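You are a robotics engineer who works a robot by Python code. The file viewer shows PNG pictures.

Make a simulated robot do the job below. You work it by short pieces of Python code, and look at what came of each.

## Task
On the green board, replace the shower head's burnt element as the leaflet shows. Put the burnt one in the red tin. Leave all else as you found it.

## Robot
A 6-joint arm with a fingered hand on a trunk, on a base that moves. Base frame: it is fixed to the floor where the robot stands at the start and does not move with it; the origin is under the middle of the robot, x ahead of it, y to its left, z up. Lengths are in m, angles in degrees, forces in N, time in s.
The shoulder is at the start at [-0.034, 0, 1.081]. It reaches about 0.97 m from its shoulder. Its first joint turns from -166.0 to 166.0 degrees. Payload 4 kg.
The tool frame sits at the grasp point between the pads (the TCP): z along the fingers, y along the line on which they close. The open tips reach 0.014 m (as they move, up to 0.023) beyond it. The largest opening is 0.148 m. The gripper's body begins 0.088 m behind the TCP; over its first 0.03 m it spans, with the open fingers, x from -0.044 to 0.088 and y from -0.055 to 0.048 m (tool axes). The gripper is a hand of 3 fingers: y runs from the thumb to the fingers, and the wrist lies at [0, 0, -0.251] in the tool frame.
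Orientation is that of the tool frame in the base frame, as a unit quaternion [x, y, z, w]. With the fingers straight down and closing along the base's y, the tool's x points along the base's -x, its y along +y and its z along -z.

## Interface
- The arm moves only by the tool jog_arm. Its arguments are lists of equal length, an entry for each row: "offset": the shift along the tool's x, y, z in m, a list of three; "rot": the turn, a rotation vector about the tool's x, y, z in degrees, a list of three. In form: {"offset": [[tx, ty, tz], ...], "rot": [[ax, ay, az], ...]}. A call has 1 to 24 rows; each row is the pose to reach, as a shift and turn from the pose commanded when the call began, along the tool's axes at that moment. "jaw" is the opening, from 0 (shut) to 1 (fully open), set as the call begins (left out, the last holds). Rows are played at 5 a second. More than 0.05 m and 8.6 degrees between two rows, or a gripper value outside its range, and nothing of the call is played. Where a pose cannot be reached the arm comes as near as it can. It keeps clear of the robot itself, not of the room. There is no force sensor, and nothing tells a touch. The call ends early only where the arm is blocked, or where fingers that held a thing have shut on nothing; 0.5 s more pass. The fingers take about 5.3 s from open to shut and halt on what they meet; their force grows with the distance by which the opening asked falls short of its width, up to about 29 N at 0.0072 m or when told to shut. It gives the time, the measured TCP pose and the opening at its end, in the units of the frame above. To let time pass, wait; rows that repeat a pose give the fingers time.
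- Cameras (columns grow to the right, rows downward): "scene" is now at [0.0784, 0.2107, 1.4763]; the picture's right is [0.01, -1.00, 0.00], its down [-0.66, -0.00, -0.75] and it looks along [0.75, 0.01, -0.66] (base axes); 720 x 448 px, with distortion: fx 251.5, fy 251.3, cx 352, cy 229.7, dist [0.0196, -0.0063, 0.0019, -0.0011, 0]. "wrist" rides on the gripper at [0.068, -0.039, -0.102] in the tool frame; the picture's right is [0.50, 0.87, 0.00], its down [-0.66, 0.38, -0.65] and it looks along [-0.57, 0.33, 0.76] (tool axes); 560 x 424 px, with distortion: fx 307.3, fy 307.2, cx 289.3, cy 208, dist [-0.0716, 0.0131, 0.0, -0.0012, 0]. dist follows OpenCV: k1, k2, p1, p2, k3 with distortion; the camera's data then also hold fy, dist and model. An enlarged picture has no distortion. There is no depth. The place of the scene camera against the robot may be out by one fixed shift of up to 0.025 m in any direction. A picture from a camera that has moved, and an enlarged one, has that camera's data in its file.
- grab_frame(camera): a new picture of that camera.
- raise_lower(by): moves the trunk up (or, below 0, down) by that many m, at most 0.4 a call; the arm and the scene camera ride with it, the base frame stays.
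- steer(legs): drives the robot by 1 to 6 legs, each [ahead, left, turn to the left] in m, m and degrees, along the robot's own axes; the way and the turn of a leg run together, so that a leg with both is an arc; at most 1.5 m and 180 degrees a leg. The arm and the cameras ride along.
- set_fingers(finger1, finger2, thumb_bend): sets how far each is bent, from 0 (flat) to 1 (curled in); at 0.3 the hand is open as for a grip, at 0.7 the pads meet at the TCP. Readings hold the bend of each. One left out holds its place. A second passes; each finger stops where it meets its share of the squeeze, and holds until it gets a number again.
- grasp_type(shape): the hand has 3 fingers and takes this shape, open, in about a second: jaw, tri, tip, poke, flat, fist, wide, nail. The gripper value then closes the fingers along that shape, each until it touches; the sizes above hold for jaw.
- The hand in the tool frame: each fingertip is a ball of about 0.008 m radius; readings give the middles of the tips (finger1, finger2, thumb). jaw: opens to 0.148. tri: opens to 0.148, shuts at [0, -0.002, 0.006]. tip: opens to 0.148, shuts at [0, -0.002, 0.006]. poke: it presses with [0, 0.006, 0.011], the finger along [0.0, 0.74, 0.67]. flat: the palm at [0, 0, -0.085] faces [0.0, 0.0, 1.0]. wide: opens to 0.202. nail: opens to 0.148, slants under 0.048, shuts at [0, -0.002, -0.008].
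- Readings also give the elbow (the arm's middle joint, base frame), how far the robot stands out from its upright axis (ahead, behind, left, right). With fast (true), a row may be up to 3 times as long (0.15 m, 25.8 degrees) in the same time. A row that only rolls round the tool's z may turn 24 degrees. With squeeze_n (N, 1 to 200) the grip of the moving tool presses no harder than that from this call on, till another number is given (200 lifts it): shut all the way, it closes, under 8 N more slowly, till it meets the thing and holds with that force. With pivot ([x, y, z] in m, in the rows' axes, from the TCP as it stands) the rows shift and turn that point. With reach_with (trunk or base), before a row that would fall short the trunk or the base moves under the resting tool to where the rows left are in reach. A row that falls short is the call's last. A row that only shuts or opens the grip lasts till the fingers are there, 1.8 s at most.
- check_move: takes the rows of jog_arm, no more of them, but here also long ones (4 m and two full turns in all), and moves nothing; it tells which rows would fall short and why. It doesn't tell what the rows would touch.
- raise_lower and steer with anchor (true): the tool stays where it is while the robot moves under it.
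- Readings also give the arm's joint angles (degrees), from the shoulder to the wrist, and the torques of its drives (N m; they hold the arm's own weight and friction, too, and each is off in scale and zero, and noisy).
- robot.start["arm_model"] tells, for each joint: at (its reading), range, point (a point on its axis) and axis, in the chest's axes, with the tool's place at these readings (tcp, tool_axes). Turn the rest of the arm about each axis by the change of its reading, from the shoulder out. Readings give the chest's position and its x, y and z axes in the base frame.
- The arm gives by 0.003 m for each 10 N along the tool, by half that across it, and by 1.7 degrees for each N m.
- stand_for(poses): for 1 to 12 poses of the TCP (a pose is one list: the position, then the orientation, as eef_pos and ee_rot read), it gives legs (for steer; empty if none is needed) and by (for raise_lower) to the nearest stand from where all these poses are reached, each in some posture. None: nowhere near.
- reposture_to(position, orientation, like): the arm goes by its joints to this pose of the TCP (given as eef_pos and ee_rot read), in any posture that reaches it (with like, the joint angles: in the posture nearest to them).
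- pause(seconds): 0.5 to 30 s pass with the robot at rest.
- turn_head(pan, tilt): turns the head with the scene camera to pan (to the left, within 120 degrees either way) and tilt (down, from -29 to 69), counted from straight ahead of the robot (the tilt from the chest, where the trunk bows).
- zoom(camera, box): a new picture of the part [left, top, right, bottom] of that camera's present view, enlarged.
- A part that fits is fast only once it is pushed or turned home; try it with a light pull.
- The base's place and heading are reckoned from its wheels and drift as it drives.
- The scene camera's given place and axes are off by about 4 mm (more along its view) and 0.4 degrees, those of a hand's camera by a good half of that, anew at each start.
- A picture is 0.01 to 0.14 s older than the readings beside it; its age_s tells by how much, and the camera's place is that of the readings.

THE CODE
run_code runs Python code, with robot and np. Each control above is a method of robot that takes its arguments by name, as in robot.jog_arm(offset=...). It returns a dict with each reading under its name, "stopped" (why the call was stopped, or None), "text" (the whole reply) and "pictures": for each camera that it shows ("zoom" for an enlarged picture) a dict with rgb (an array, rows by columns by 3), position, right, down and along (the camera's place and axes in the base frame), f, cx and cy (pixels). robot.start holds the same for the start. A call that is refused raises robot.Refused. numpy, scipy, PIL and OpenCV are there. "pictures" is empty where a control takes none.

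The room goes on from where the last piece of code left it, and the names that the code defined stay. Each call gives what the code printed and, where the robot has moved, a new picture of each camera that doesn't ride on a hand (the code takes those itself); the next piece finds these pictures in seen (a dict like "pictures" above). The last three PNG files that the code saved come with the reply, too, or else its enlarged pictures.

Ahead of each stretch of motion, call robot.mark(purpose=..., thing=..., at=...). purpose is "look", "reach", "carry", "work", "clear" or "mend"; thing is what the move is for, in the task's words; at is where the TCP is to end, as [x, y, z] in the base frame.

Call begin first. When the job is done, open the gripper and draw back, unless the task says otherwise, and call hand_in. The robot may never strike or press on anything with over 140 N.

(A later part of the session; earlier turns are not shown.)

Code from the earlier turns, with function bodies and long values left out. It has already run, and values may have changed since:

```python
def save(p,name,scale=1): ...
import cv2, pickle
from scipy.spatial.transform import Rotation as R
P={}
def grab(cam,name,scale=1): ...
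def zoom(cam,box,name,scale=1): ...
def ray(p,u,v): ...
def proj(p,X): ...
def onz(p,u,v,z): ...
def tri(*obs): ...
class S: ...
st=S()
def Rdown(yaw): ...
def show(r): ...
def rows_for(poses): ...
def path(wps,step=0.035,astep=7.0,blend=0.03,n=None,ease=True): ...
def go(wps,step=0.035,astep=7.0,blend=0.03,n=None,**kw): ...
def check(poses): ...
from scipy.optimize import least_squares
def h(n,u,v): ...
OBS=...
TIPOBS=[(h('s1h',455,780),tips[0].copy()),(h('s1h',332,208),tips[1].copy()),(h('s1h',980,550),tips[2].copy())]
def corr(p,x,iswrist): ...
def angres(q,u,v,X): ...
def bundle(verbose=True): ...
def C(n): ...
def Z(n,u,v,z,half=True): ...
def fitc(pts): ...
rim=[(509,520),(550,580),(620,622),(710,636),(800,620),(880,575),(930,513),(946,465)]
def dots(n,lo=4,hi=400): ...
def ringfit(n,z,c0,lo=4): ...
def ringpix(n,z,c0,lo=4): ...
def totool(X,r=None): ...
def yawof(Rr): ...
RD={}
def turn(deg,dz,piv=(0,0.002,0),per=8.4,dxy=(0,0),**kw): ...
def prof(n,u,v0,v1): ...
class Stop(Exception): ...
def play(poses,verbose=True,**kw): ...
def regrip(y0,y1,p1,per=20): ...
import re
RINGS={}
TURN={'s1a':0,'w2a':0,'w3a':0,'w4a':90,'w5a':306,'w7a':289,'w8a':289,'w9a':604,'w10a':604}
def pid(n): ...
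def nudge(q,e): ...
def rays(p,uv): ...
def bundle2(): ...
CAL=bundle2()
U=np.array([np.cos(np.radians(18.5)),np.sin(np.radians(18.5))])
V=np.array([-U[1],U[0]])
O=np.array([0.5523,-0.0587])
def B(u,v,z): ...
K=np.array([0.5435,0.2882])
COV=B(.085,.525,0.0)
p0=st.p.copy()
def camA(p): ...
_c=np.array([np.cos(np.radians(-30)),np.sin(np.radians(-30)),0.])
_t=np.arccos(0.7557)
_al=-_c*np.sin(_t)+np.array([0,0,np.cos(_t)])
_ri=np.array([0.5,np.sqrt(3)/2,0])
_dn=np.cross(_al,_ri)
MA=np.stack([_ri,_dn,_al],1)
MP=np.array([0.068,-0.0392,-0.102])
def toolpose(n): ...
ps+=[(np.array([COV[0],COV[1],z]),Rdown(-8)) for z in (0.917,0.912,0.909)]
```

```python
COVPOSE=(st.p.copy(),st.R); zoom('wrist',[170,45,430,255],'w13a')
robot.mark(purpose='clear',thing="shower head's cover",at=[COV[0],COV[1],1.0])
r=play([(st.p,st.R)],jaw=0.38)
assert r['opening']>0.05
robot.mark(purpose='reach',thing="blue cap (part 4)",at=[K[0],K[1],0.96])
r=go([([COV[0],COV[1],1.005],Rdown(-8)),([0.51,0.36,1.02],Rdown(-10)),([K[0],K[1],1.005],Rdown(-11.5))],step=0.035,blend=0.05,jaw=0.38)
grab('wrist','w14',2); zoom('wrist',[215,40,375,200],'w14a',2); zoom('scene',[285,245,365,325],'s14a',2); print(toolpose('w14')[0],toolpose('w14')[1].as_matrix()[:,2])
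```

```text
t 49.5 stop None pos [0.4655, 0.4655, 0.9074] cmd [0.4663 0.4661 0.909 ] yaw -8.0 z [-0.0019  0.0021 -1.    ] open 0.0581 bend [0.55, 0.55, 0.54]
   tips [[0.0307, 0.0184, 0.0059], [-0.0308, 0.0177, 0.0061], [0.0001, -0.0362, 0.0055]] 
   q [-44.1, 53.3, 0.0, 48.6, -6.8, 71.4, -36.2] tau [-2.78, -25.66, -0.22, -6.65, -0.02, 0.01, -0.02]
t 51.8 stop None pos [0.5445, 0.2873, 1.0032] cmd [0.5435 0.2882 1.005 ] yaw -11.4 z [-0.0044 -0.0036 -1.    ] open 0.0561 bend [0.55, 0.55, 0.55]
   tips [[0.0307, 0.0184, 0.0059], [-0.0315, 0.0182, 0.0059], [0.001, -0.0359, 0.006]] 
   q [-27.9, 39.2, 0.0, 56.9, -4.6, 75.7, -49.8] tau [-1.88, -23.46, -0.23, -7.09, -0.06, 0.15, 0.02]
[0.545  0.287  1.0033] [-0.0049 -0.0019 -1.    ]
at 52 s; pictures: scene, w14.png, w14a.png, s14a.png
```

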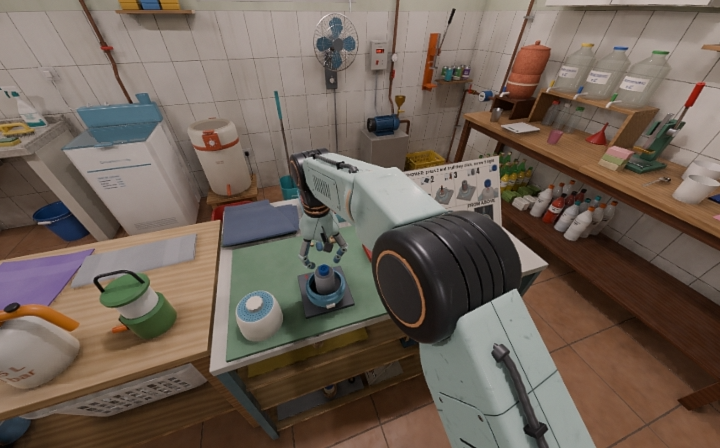

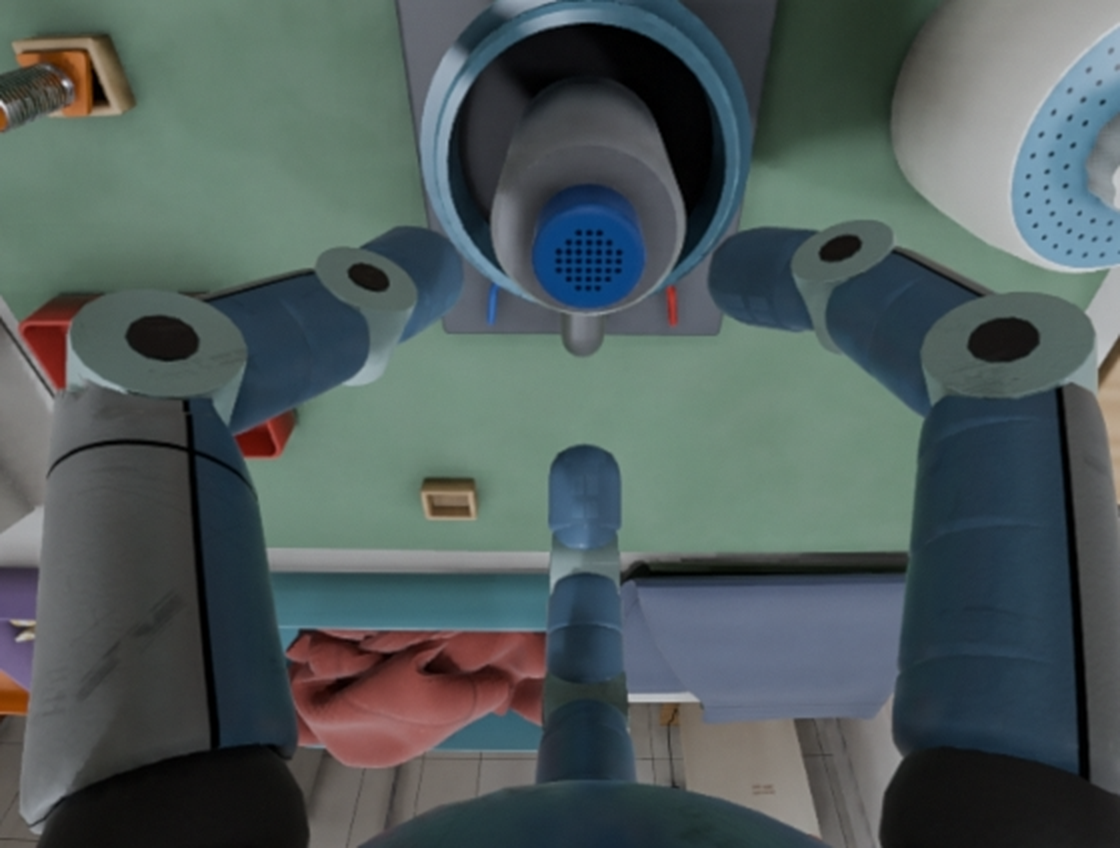

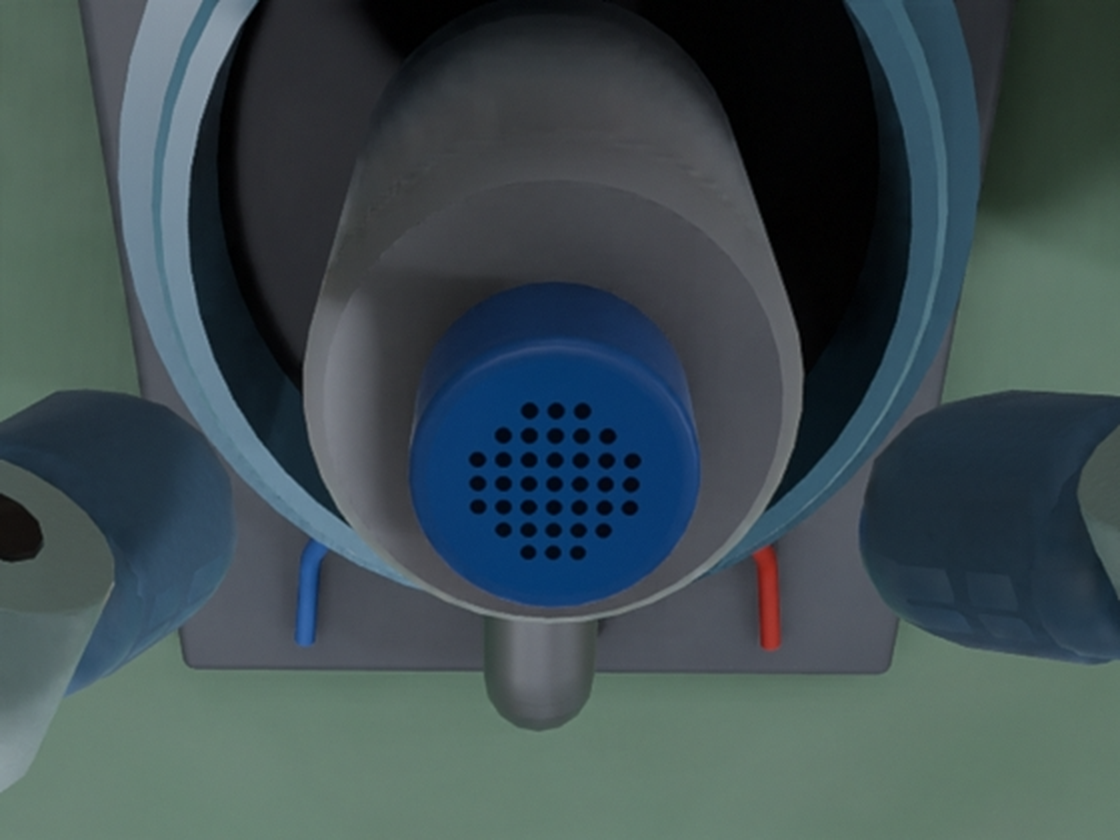

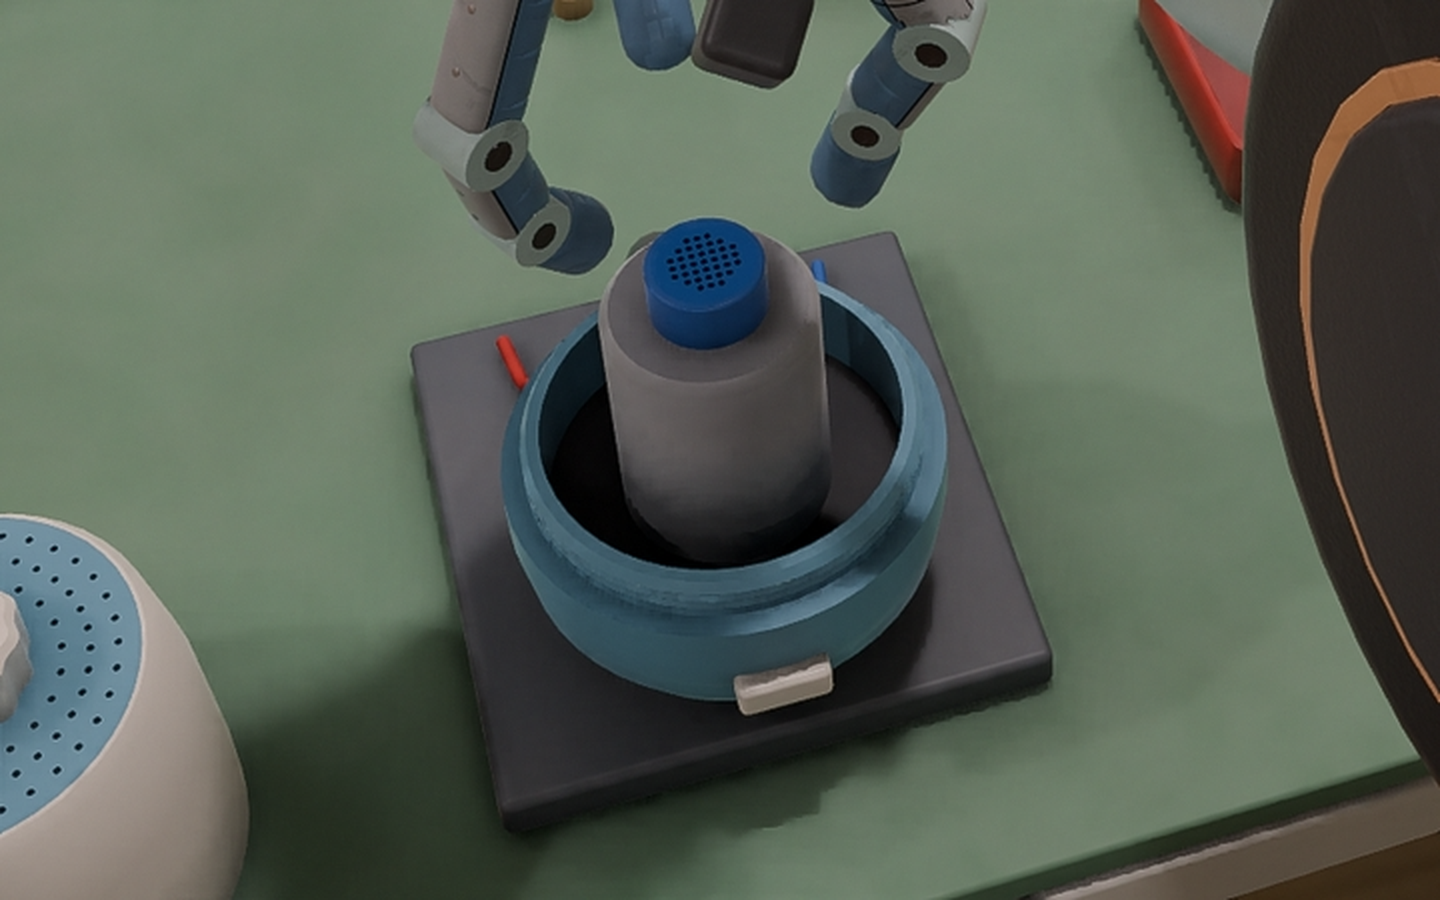

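```python
def circ_on_axis(n,pts,axis=None,zr=(0.80,1.1)):
    axis=K if axis is None else axis; best=None
    for z in np.arange(zr[0],zr[1],0.0005):
        c,rad,e=fitc([Z(n,u,v,z) for u,v in pts]); d=np.linalg.norm(c-axis)
        if best is None or d<best[0]: best=(d,z,c,rad,e)
    return 'z %.4f c %s r %.4f e %.4f'%best[1:]
def T(*obs): return tri(*[(C(n),)+h(n,u,v)[1:] for n,u,v in obs])
print('cap top',T(('s14a',704,262),('w14a',555,484)))
for z in (0.952,0.955,0.958): print(z,Z('s14a',704,262,z),Z('w14a',555,484,z))
print('cap top w',circ_on_axis('w14a',[(410,470),(700,470),(555,606),(555,342)]))
print('cap bot w',circ_on_axis('w14a',[(430,365),(555,282),(680,365),(480,305),(630,305)]))
print('cap bot s',circ_on_axis('s14a',[(650,315),(708,348),(766,305),(675,341),(745,337)]))
print('tube top w',circ_on_axis('w14a',[(323,400),(555,180),(783,400),(400,232),(700,230)]))
print('tube top s',circ_on_axis('s14a',[(607,310),(712,382),(815,300),(640,361),(780,359)]))
print('tube bot s',circ_on_axis('s14a',[(626,503),(730,562),(830,480),(670,548),(790,543)]))
print('collar in s',circ_on_axis('s14a',[(539,430),(715,569),(902,410),(600,534),(830,528),(850,315)]))
print('collar out s',circ_on_axis('s14a',[(523,430),(715,586),(918,410),(590,547),(840,542)]))
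print('plate',Z('w14a',186,667,0.824),Z('w14a',890,673,0.824))
a=Z('w14a',186,667,0.824)-Z('w14a',890,673,0.824); print(np.degrees(np.arctan2(a[0],-a[1])))
print('tube width',np.linalg.norm(Z('w14a',303,385,0.937)-Z('w14a',803,385,0.937)))
```

```text
cap top (array([0.5434, 0.2877, 0.9571]), [0.0004, 0.0004])
0.952 [0.5479 0.289  0.952 ] [0.5457 0.2882 0.952 ]
0.955 [0.5453 0.2885 0.955 ] [0.5443 0.2876 0.955 ]
0.958 [0.5428 0.288  0.958 ] [0.5429 0.2871 0.958 ]
cap top w z 0.9555 c [0.5439 0.2875] r 0.0148 e 0.0001
cap bot w z 0.9400 c [0.5438 0.2876] r 0.0147 e 0.0001
cap bot s z 0.9420 c [0.5436 0.2882] r 0.0145 e 0.0003
tube top w z 0.9410 c [0.5437 0.2873] r 0.0252 e 0.0002
tube top s z 0.9430 c [0.5437 0.2871] r 0.0257 e 0.0006
tube bot s z 0.8715 c [0.5436 0.288 ] r 0.0273 e 0.0007
collar in s z 0.8970 c [0.5434 0.2882] r 0.0463 e 0.0007
collar out s z 0.8965 c [0.5436 0.288 ] r 0.0508 e 0.0009
plate [0.6698 0.2504 0.824 ] [0.6238 0.3921 0.824 ]
17.999655226287615
tube width 0.05541020081301747
at 52 s; pictures: none, as the robot has not moved
```

```python
Y0=-12.0
r=go([([K[0],K[1],0.9595],Rdown(Y0))],step=0.015,jaw=0.30)
r=play([(st.p,st.R)],jaw=0.0,squeeze_n=12)
def tp(n):
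    p,Rr=toolpose(n); print(n,'tool',p,Rr.as_matrix()[:,2],round(yawof(Rr),2),'minus cmd',p-st.p); return p,Rr
zoom('wrist',[200,60,390,250],'w15a',2); zoom('scene',[285,245,365,325],'s15a',2); tp('w15a')
```

```text
t 53.1 stop None pos [0.5431, 0.2881, 0.9591] cmd [0.5435 0.2882 0.9595] yaw -11.9 z [-0.0004 -0.004  -1.    ] open 0.0445 bend [0.58, 0.58, 0.58]
   tips [[0.0262, 0.0151, 0.005], [-0.0266, 0.0147, 0.006], [0.0001, -0.03, 0.0071]] 
   q [-27.8, 40.9, 0.0, 61.3, -4.9, 69.7, -48.9] tau [-1.86, -24.22, -0.19, -6.68, 0.01, 0.03, -0.02]
t 54.5 stop None pos [0.5441, 0.2863, 0.9586] cmd [0.5435 0.2882 0.9595] yaw -11.9 z [-0.0004 -0.004  -1.    ] open 0.0248 bend [0.63, 0.64, 0.64]
   tips [[0.0181, 0.0097, 0.0054], [-0.0167, 0.0098, 0.005], [-0.0007, -0.019, 0.0062]] 
   q [-27.8, 40.9, 0.0, 61.3, -4.9, 69.7, -48.9] tau [-2.62, -24.16, -0.15, -6.93, 0.18, -0.3, -0.02]
w15a tool [0.5439 0.2872 0.9592] [-0.0046 -0.0062 -1.    ] -11.98 minus cmd [ 0.0004 -0.001  -0.0003]
at 55 s; pictures: scene, w15a.png, s15a.png
```

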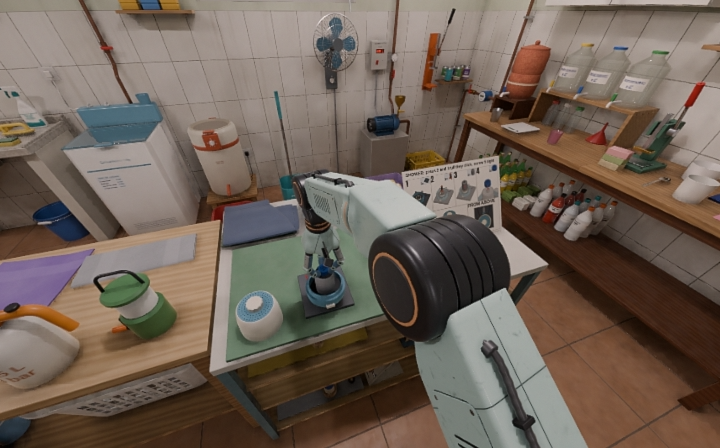

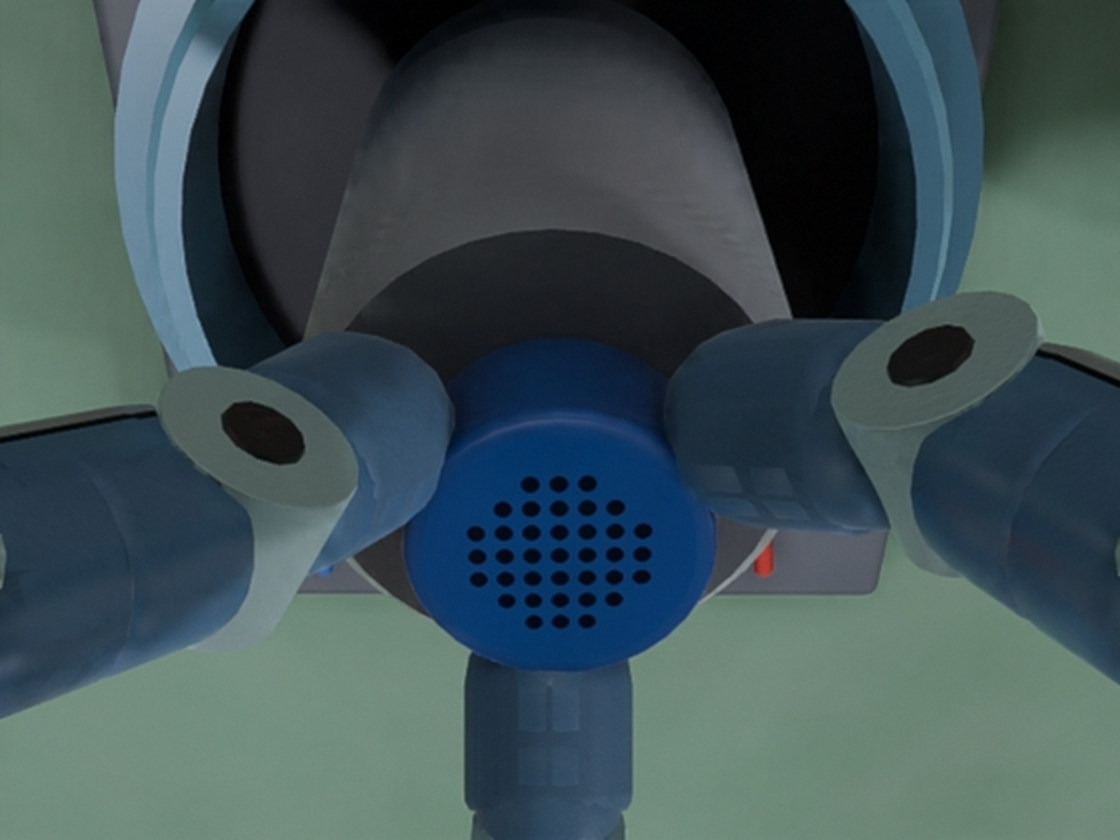

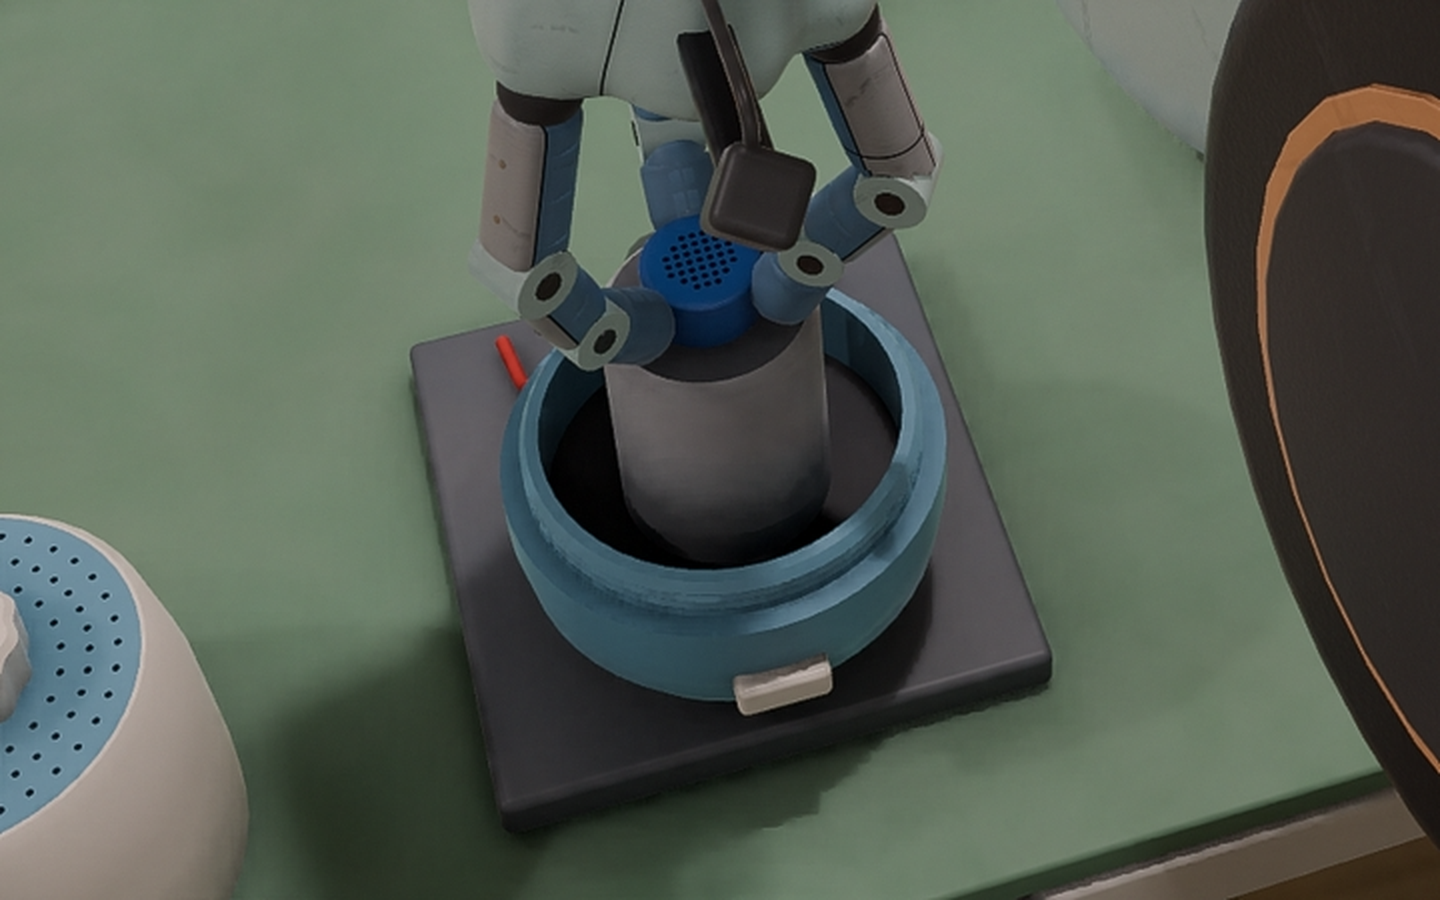

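```python
CAP=B(.15,.20,0.829)
robot.mark(purpose='carry',thing="blue cap (part 4)",at=list(CAP))
p0=st.p.copy()
r=play([(p0+[0,0,d],st.R) for d in (0.003,0.009,0.018,0.028)])
zoom('wrist',[200,60,390,250],'w16a',2); zoom('scene',[285,245,365,325],'s16a',2); tp('w16a')
```

```text
t 55.8 stop None pos [0.5435, 0.2895, 0.9872] cmd [0.5435 0.2882 0.9875] yaw -11.9 z [-0.0002 -0.002  -1.    ] open 0.0247 bend [0.63, 0.64, 0.64]
   tips [[0.0177, 0.0106, 0.0053], [-0.0167, 0.0098, 0.005], [-0.0006, -0.0186, 0.0055]] 
   q [-28.1, 39.8, 0.0, 58.7, -4.8, 73.4, -49.0] tau [-2.08, -23.34, -0.24, -6.98, -0.07, 0.14, 0.02]
w16a tool [0.5434 0.2895 0.9872] [-0.0025 -0.0037 -1.    ] -11.92 minus cmd [-0.0001  0.0013 -0.0003]
at 56 s; pictures: scene, w16a.png, s16a.png
```

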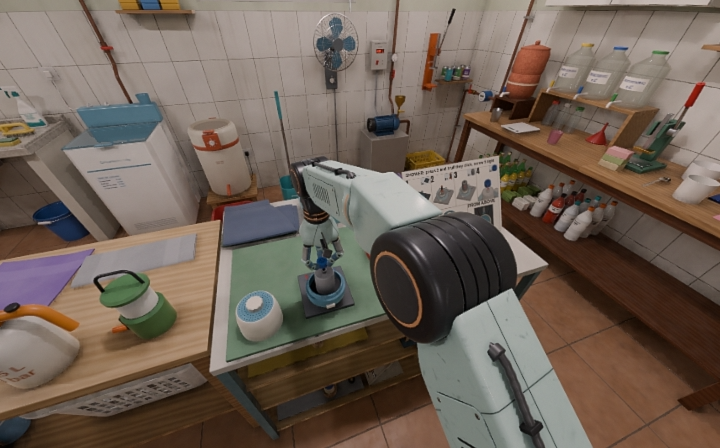

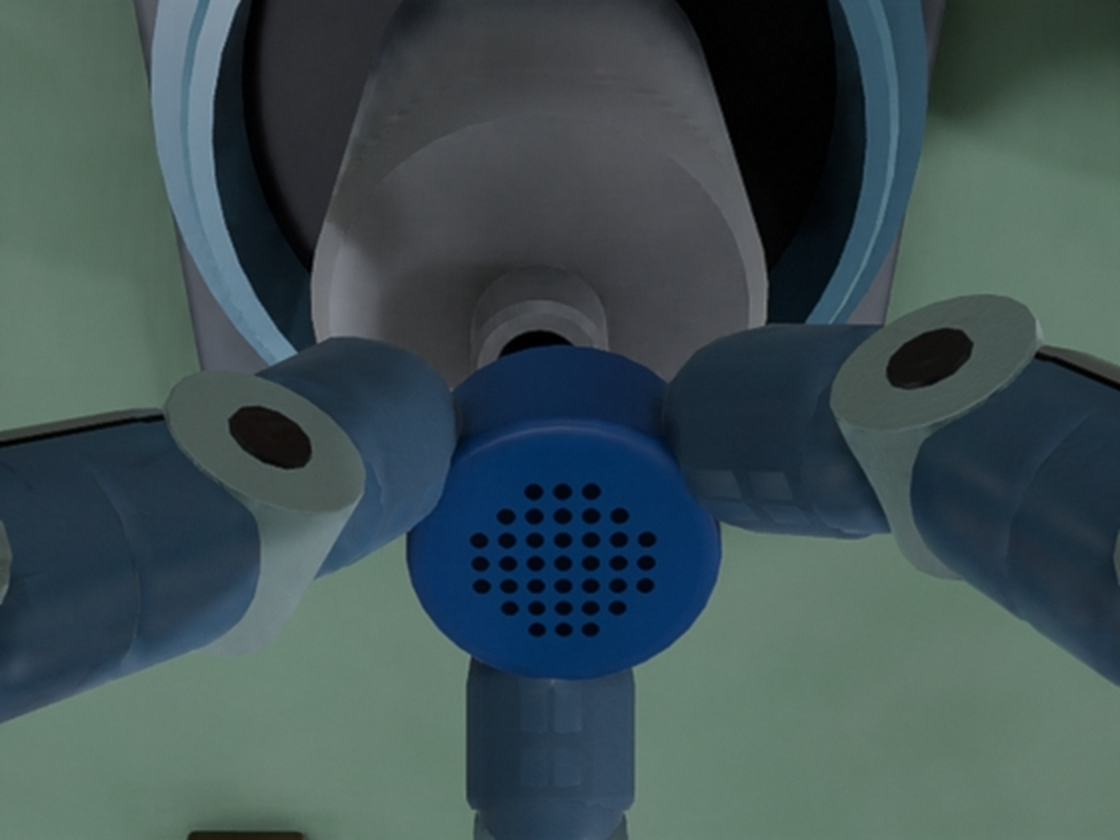

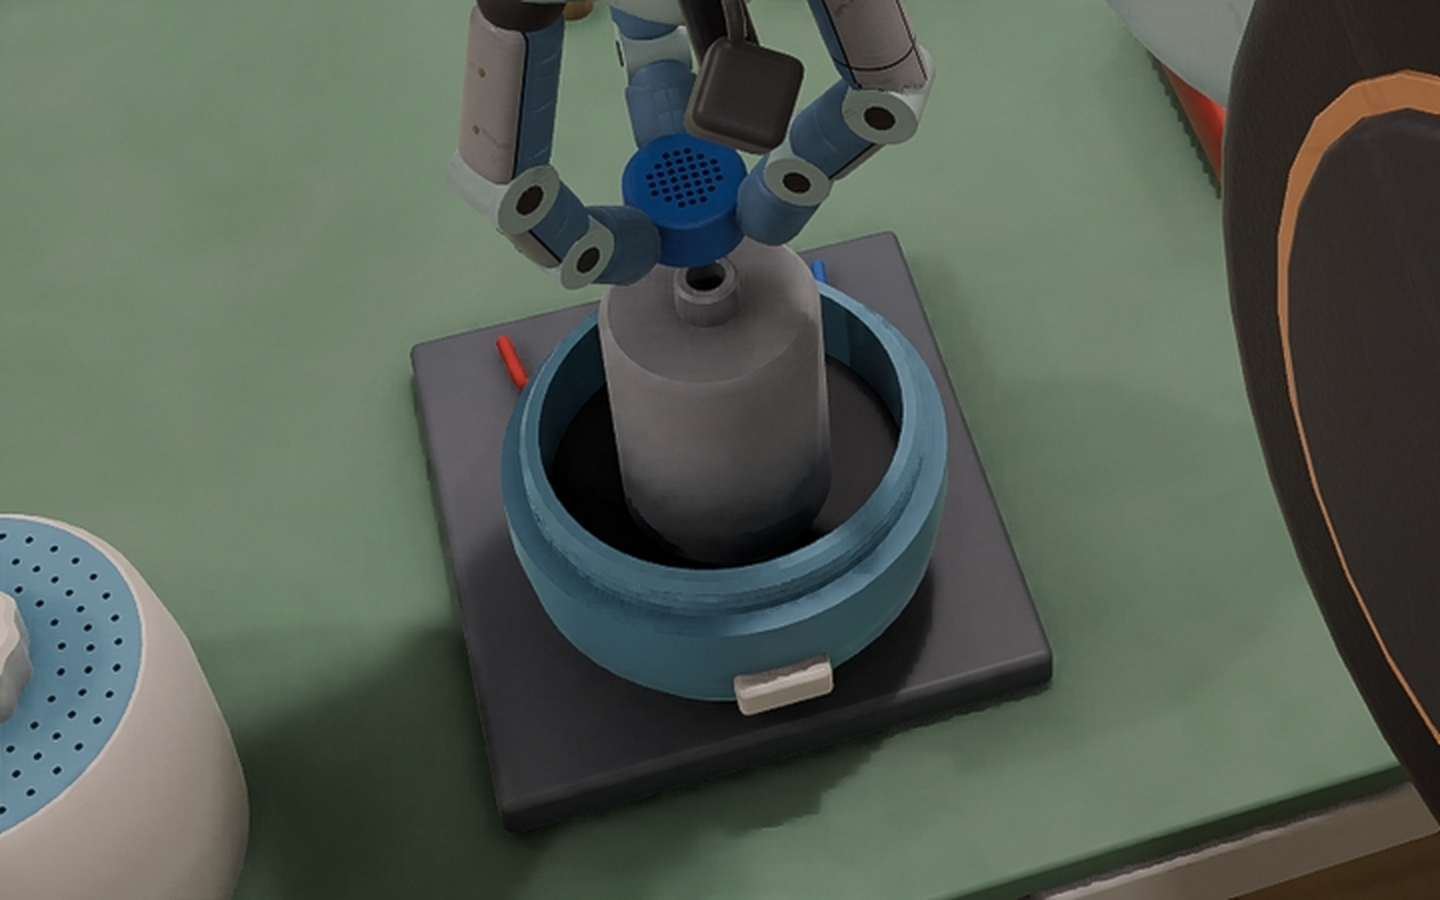

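```python
ps=path([([CAP[0]-0.012,CAP[1]+0.012,0.98],Rdown(Y0)),([CAP[0],CAP[1],0.92],Rdown(Y0)),([CAP[0],CAP[1],0.845],Rdown(Y0))],step=0.03,blend=0.04)
ps+=[(np.array([CAP[0],CAP[1],z]),Rdown(Y0)) for z in (0.836,0.831,0.8285)]
check(ps)
r=play(ps)
grab('wrist','w17',2);zoom('wrist',[200,60,390,250],'w17a',2); zoom('scene',[310,225,410,315],'s17a',2); tp('w17a')
```

```text
every row is in reach
fingertips at the last pose, as now bent (base frame): [[0.616, 0.193, 0.823], [0.65, 0.185, 0.823], [0.628, 0.161, 0.822]]
t 58.7 stop None pos [0.6326, 0.1778, 0.828] cmd [0.6311 0.1786 0.8285] yaw -11.9 z [ 0.0036 -0.0044 -1.    ] open 0.0247 bend [0.63, 0.64, 0.64]
   tips [[0.0177, 0.0106, 0.0053], [-0.0167, 0.0098, 0.005], [-0.0006, -0.0186, 0.0055]] 
   q [-15.2, 57.9, 0.0, 48.3, -2.9, 64.5, -61.8] tau [-1.32, -26.71, -0.21, -6.23, -0.02, 0.01, -0.02]
w17a tool [0.6312 0.1776 0.8287] [ 0.003  -0.0035 -1.    ] -11.95 minus cmd [ 0.0002 -0.0009  0.0002]
at 59 s; pictures: scene, w17.png, w17a.png, s17a.png
```

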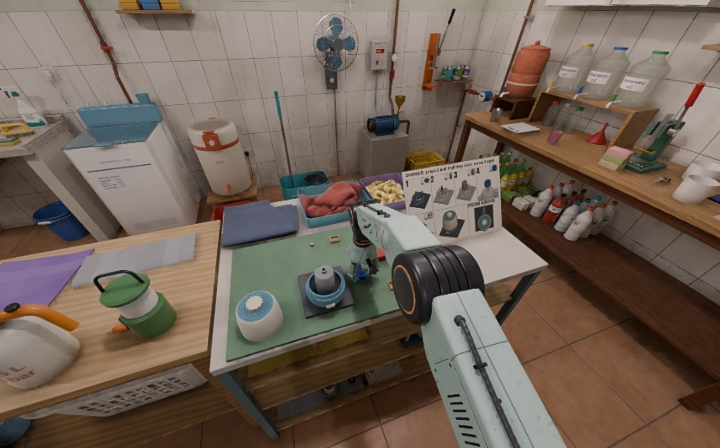

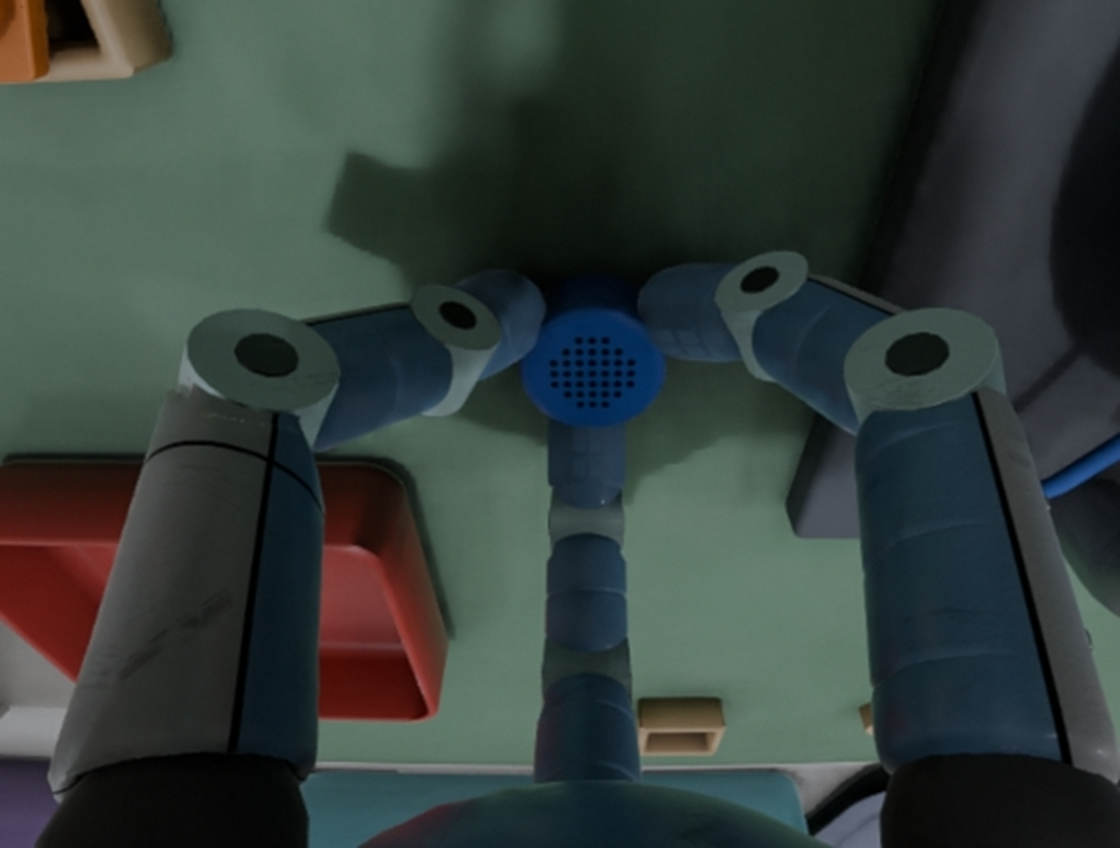

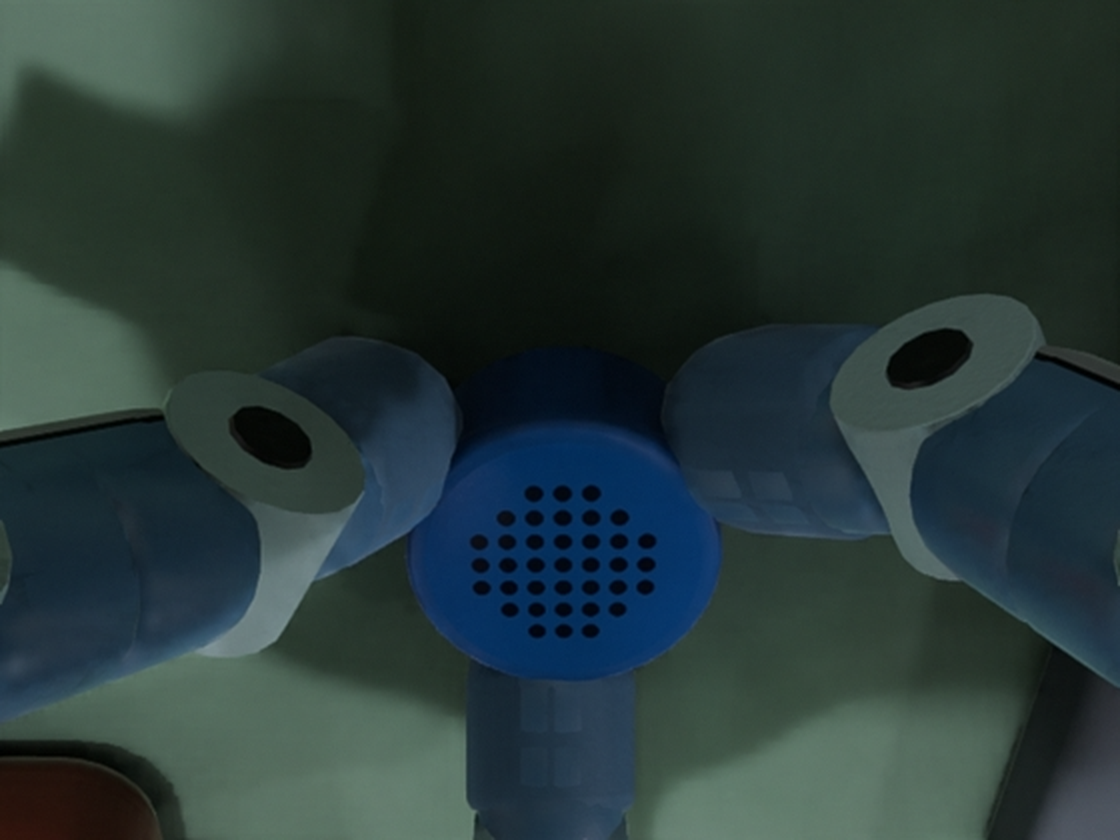

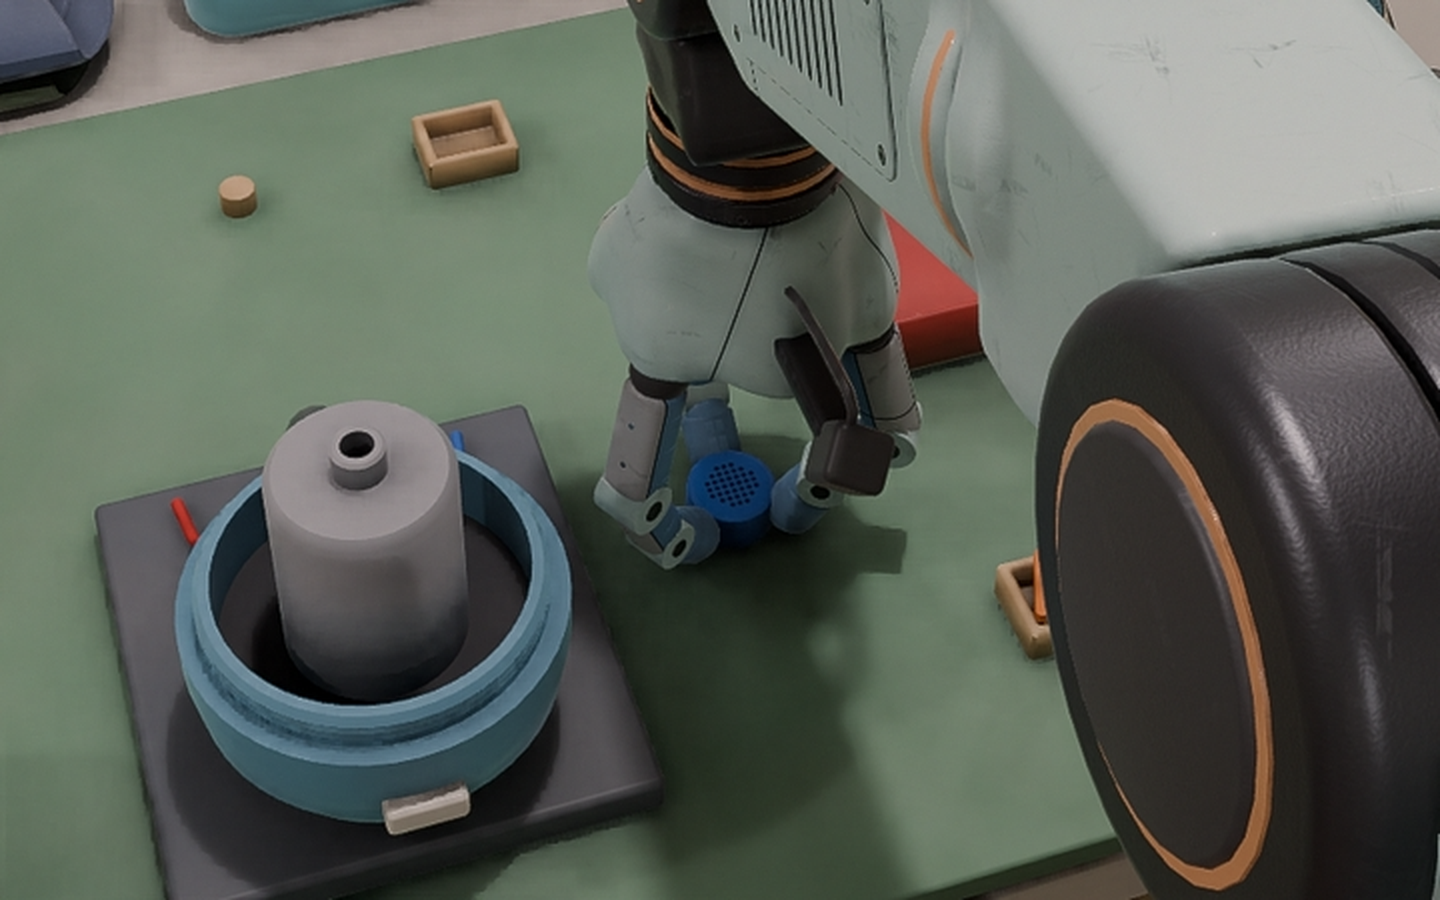

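```python
robot.mark(purpose='clear',thing="blue cap (part 4)",at=[CAP[0],CAP[1],0.93])
r=play([(st.p,st.R)],jaw=0.29)
assert r['opening']>0.037
zoom('wrist',[200,60,390,250],'w18a',2); tp('w18a')
robot.mark(purpose='reach',thing="grey tube (part 3)",at=[K[0],K[1],0.931])
ps=path([([CAP[0],CAP[1],0.975],Rdown(Y0)),([K[0],K[1],1.0],Rdown(Y0)),([K[0],K[1],0.95],Rdown(Y0))],step=0.03,blend=0.03)
ps+=[(np.array([K[0],K[1],z]),Rdown(Y0)) for z in (0.938,0.931)]
r=play(ps,jaw=0.50)
zoom('wrist',[170,45,430,255],'w19a',2); zoom('scene',[285,245,365,325],'s19a',2); tp('w19a')
```

```text
t 59.7 stop None pos [0.6325, 0.1777, 0.828] cmd [0.6311 0.1786 0.8285] yaw -11.9 z [ 0.0036 -0.0044 -1.    ] open 0.0438 bend [0.58, 0.58, 0.59]
   tips [[0.0257, 0.0144, 0.0062], [-0.0261, 0.0146, 0.0054], [-0.0003, -0.0301, 0.0056]] 
   q [-15.2, 57.9, 0.0, 48.3, -2.9, 64.5, -61.8] tau [-1.41, -26.57, -0.22, -6.51, -0.02, 0.04, -0.03]
w18a tool [0.6311 0.1775 0.8287] [ 0.0028 -0.0035 -1.    ] -11.95 minus cmd [ 0.     -0.001   0.0002]
t 63.0 stop None pos [0.5414, 0.2874, 0.9324] cmd [0.5435 0.2882 0.931 ] yaw -11.9 z [ 0.0036 -0.0044 -1.    ] open 0.0733 bend [0.5, 0.5, 0.5]
   tips [[0.0383, 0.0226, 0.0061], [-0.0378, 0.0209, 0.0062], [0.0001, -0.0454, 0.0059]] 
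   q [-27.7, 41.9, 0.0, 64.0, -5.0, 65.7, -48.6] tau [-1.73, -24.12, -0.23, -6.71, 0.0, 0.0, -0.06]
w19a tool [0.5424 0.2879 0.9313] [ 0.0009 -0.0026 -1.    ] -11.99 minus cmd [-0.0011 -0.0003  0.0003]
at 63 s; pictures: scene, w18a.png, w19a.png, s19a.png
```

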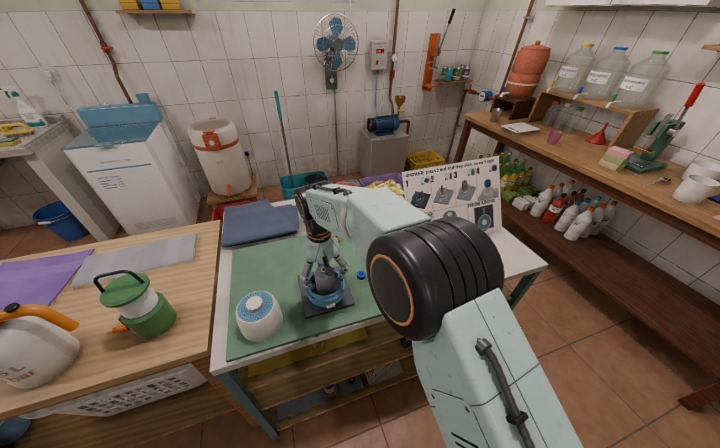

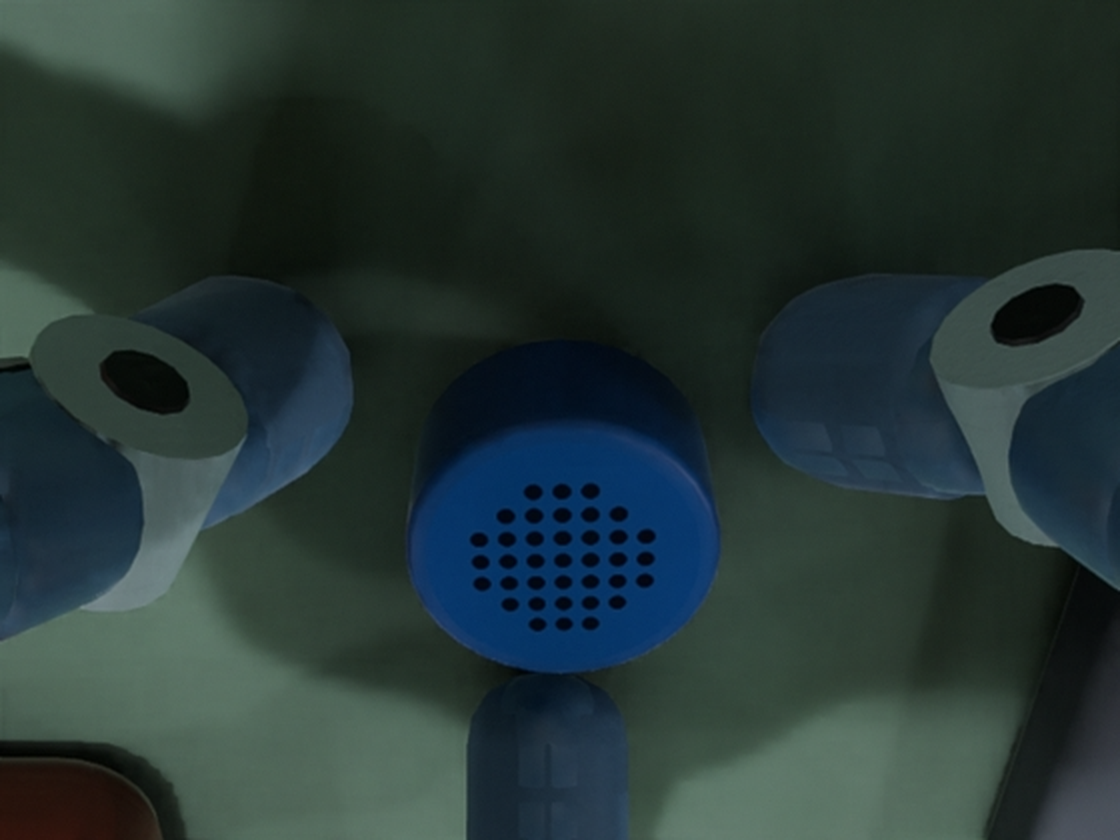

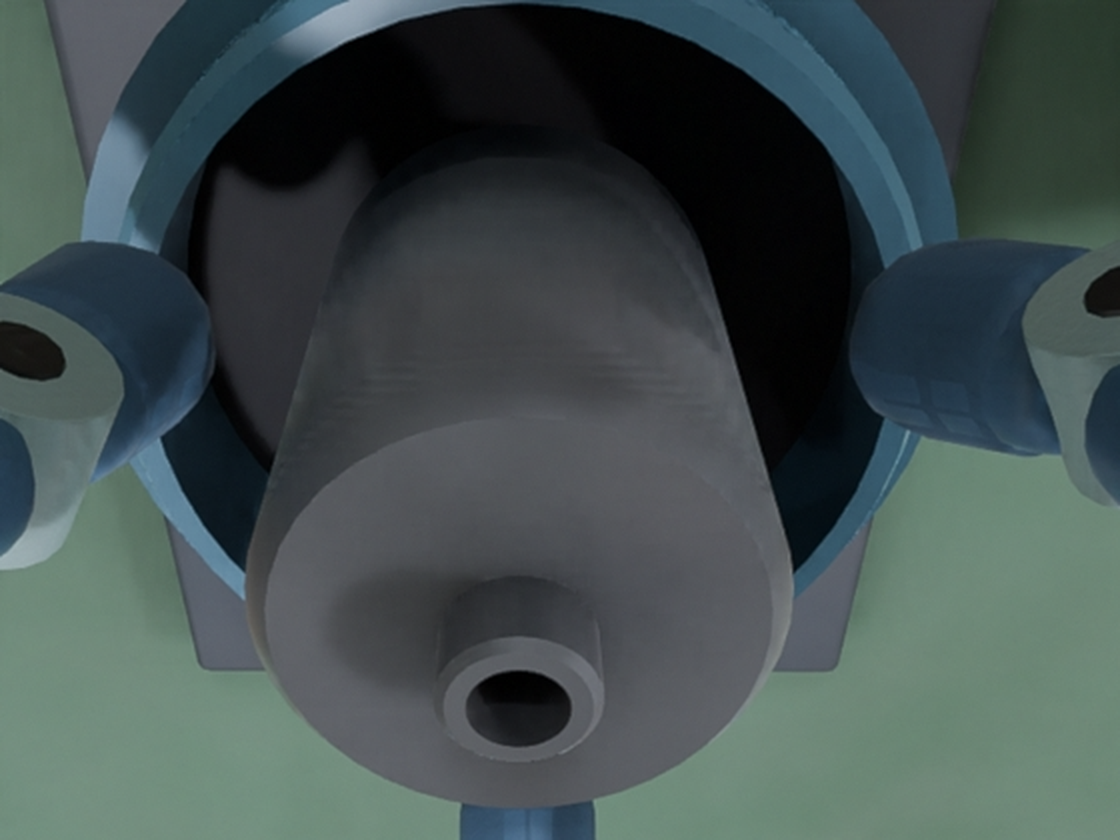

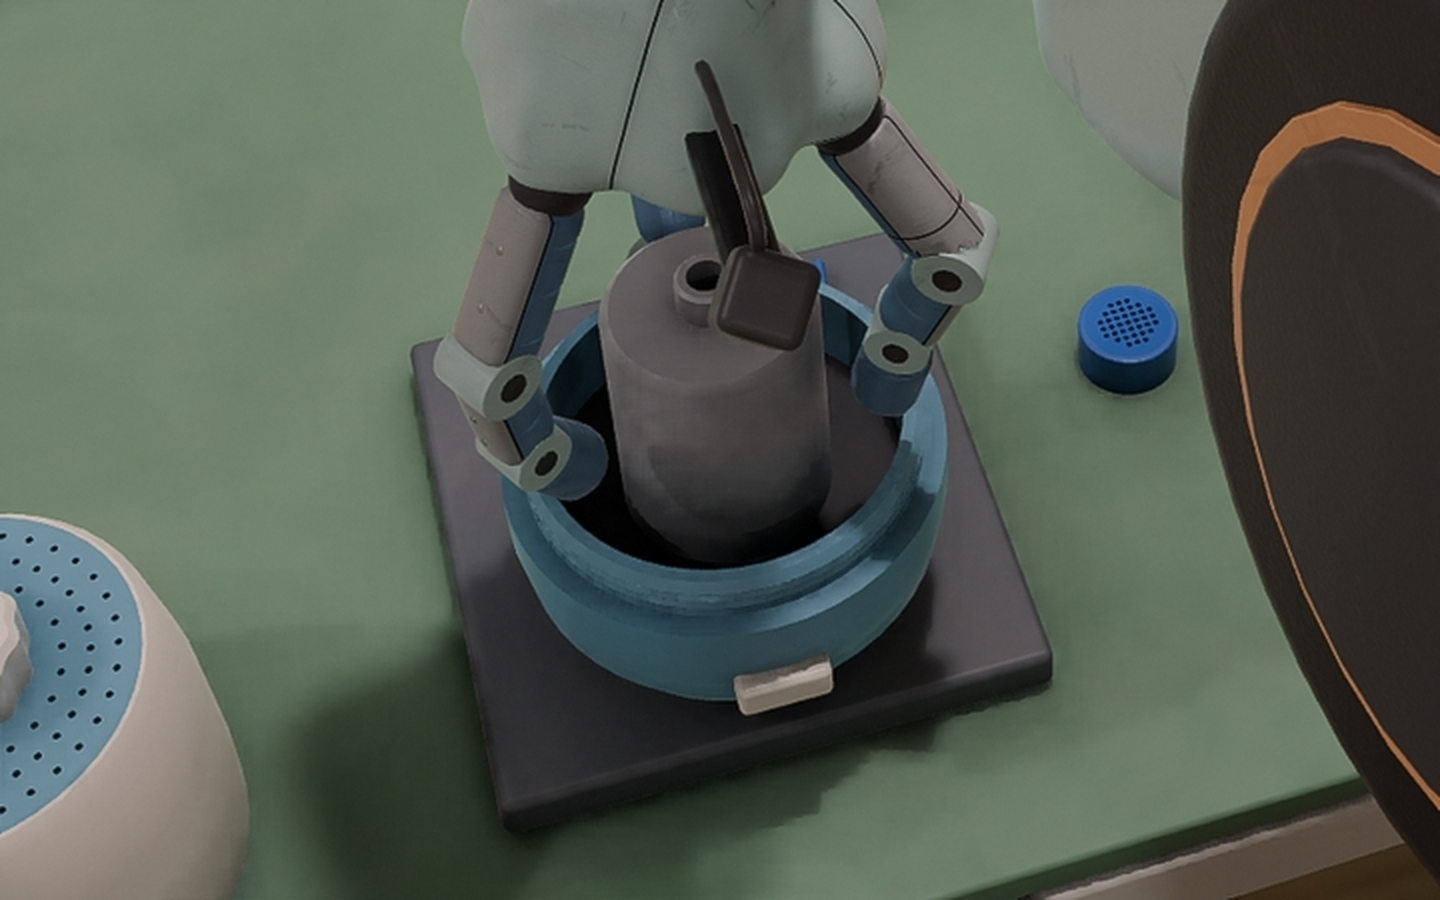

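```python
r=play([(st.p,st.R)],jaw=0.0,squeeze_n=200)
zoom('wrist',[170,45,430,255],'w20a',2); tp('w20a'); zoom('scene',[285,245,365,325],'s20a')
robot.mark(purpose='work',thing="grey tube (part 3)",at=[K[0],K[1],0.943])
p0=st.p.copy()
r=play([(p0+[0,0,d],st.R) for d in (0.002,0.004,0.006,0.008,0.010)])
zoom('wrist',[170,45,430,255],'w21a',2); zoom('scene',[285,245,365,325],'s21a',2); tp('w21a'); save(P['w20a'],'w20a.png',2)
```

```text
t 64.6 stop None pos [0.5412, 0.2882, 0.9313] cmd [0.5435 0.2882 0.931 ] yaw -11.9 z [ 0.0036 -0.0044 -1.    ] open 0.0488 bend [0.58, 0.57, 0.57]
   tips [[0.0256, 0.0156, 0.0047], [-0.0286, 0.0159, 0.005], [-0.0007, -0.0311, 0.0049]] 
   q [-27.7, 41.9, 0.0, 64.1, -5.1, 65.6, -48.6] tau [-2.37, -24.66, -0.11, -7.17, 0.02, -0.14, 0.0]
w20a tool [0.541  0.2889 0.931 ] [ 0.0013 -0.0044 -1.    ] -11.9 minus cmd [-0.0025  0.0007 -0.    ]
t 66.1 stop None pos [0.5421, 0.2883, 0.9404] cmd [0.5435 0.2882 0.941 ] yaw -11.9 z [ 0.0036 -0.0044 -1.    ] open 0.0487 bend [0.58, 0.57, 0.57]
   tips [[0.0256, 0.0156, 0.0047], [-0.0279, 0.0161, 0.005], [-0.0007, -0.0311, 0.0049]] 
   q [-27.8, 41.6, 0.0, 63.2, -5.0, 66.7, -48.7] tau [-1.89, -23.76, -0.24, -6.7, -0.02, 0.04, -0.02]
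w21a tool [0.5416 0.2889 0.9395] [ 0.0022 -0.0026 -1.    ] -11.8 minus cmd [-0.0019  0.0007 -0.0015]
at 66 s; pictures: scene, w21a.png, s21a.png, w20a.png
```

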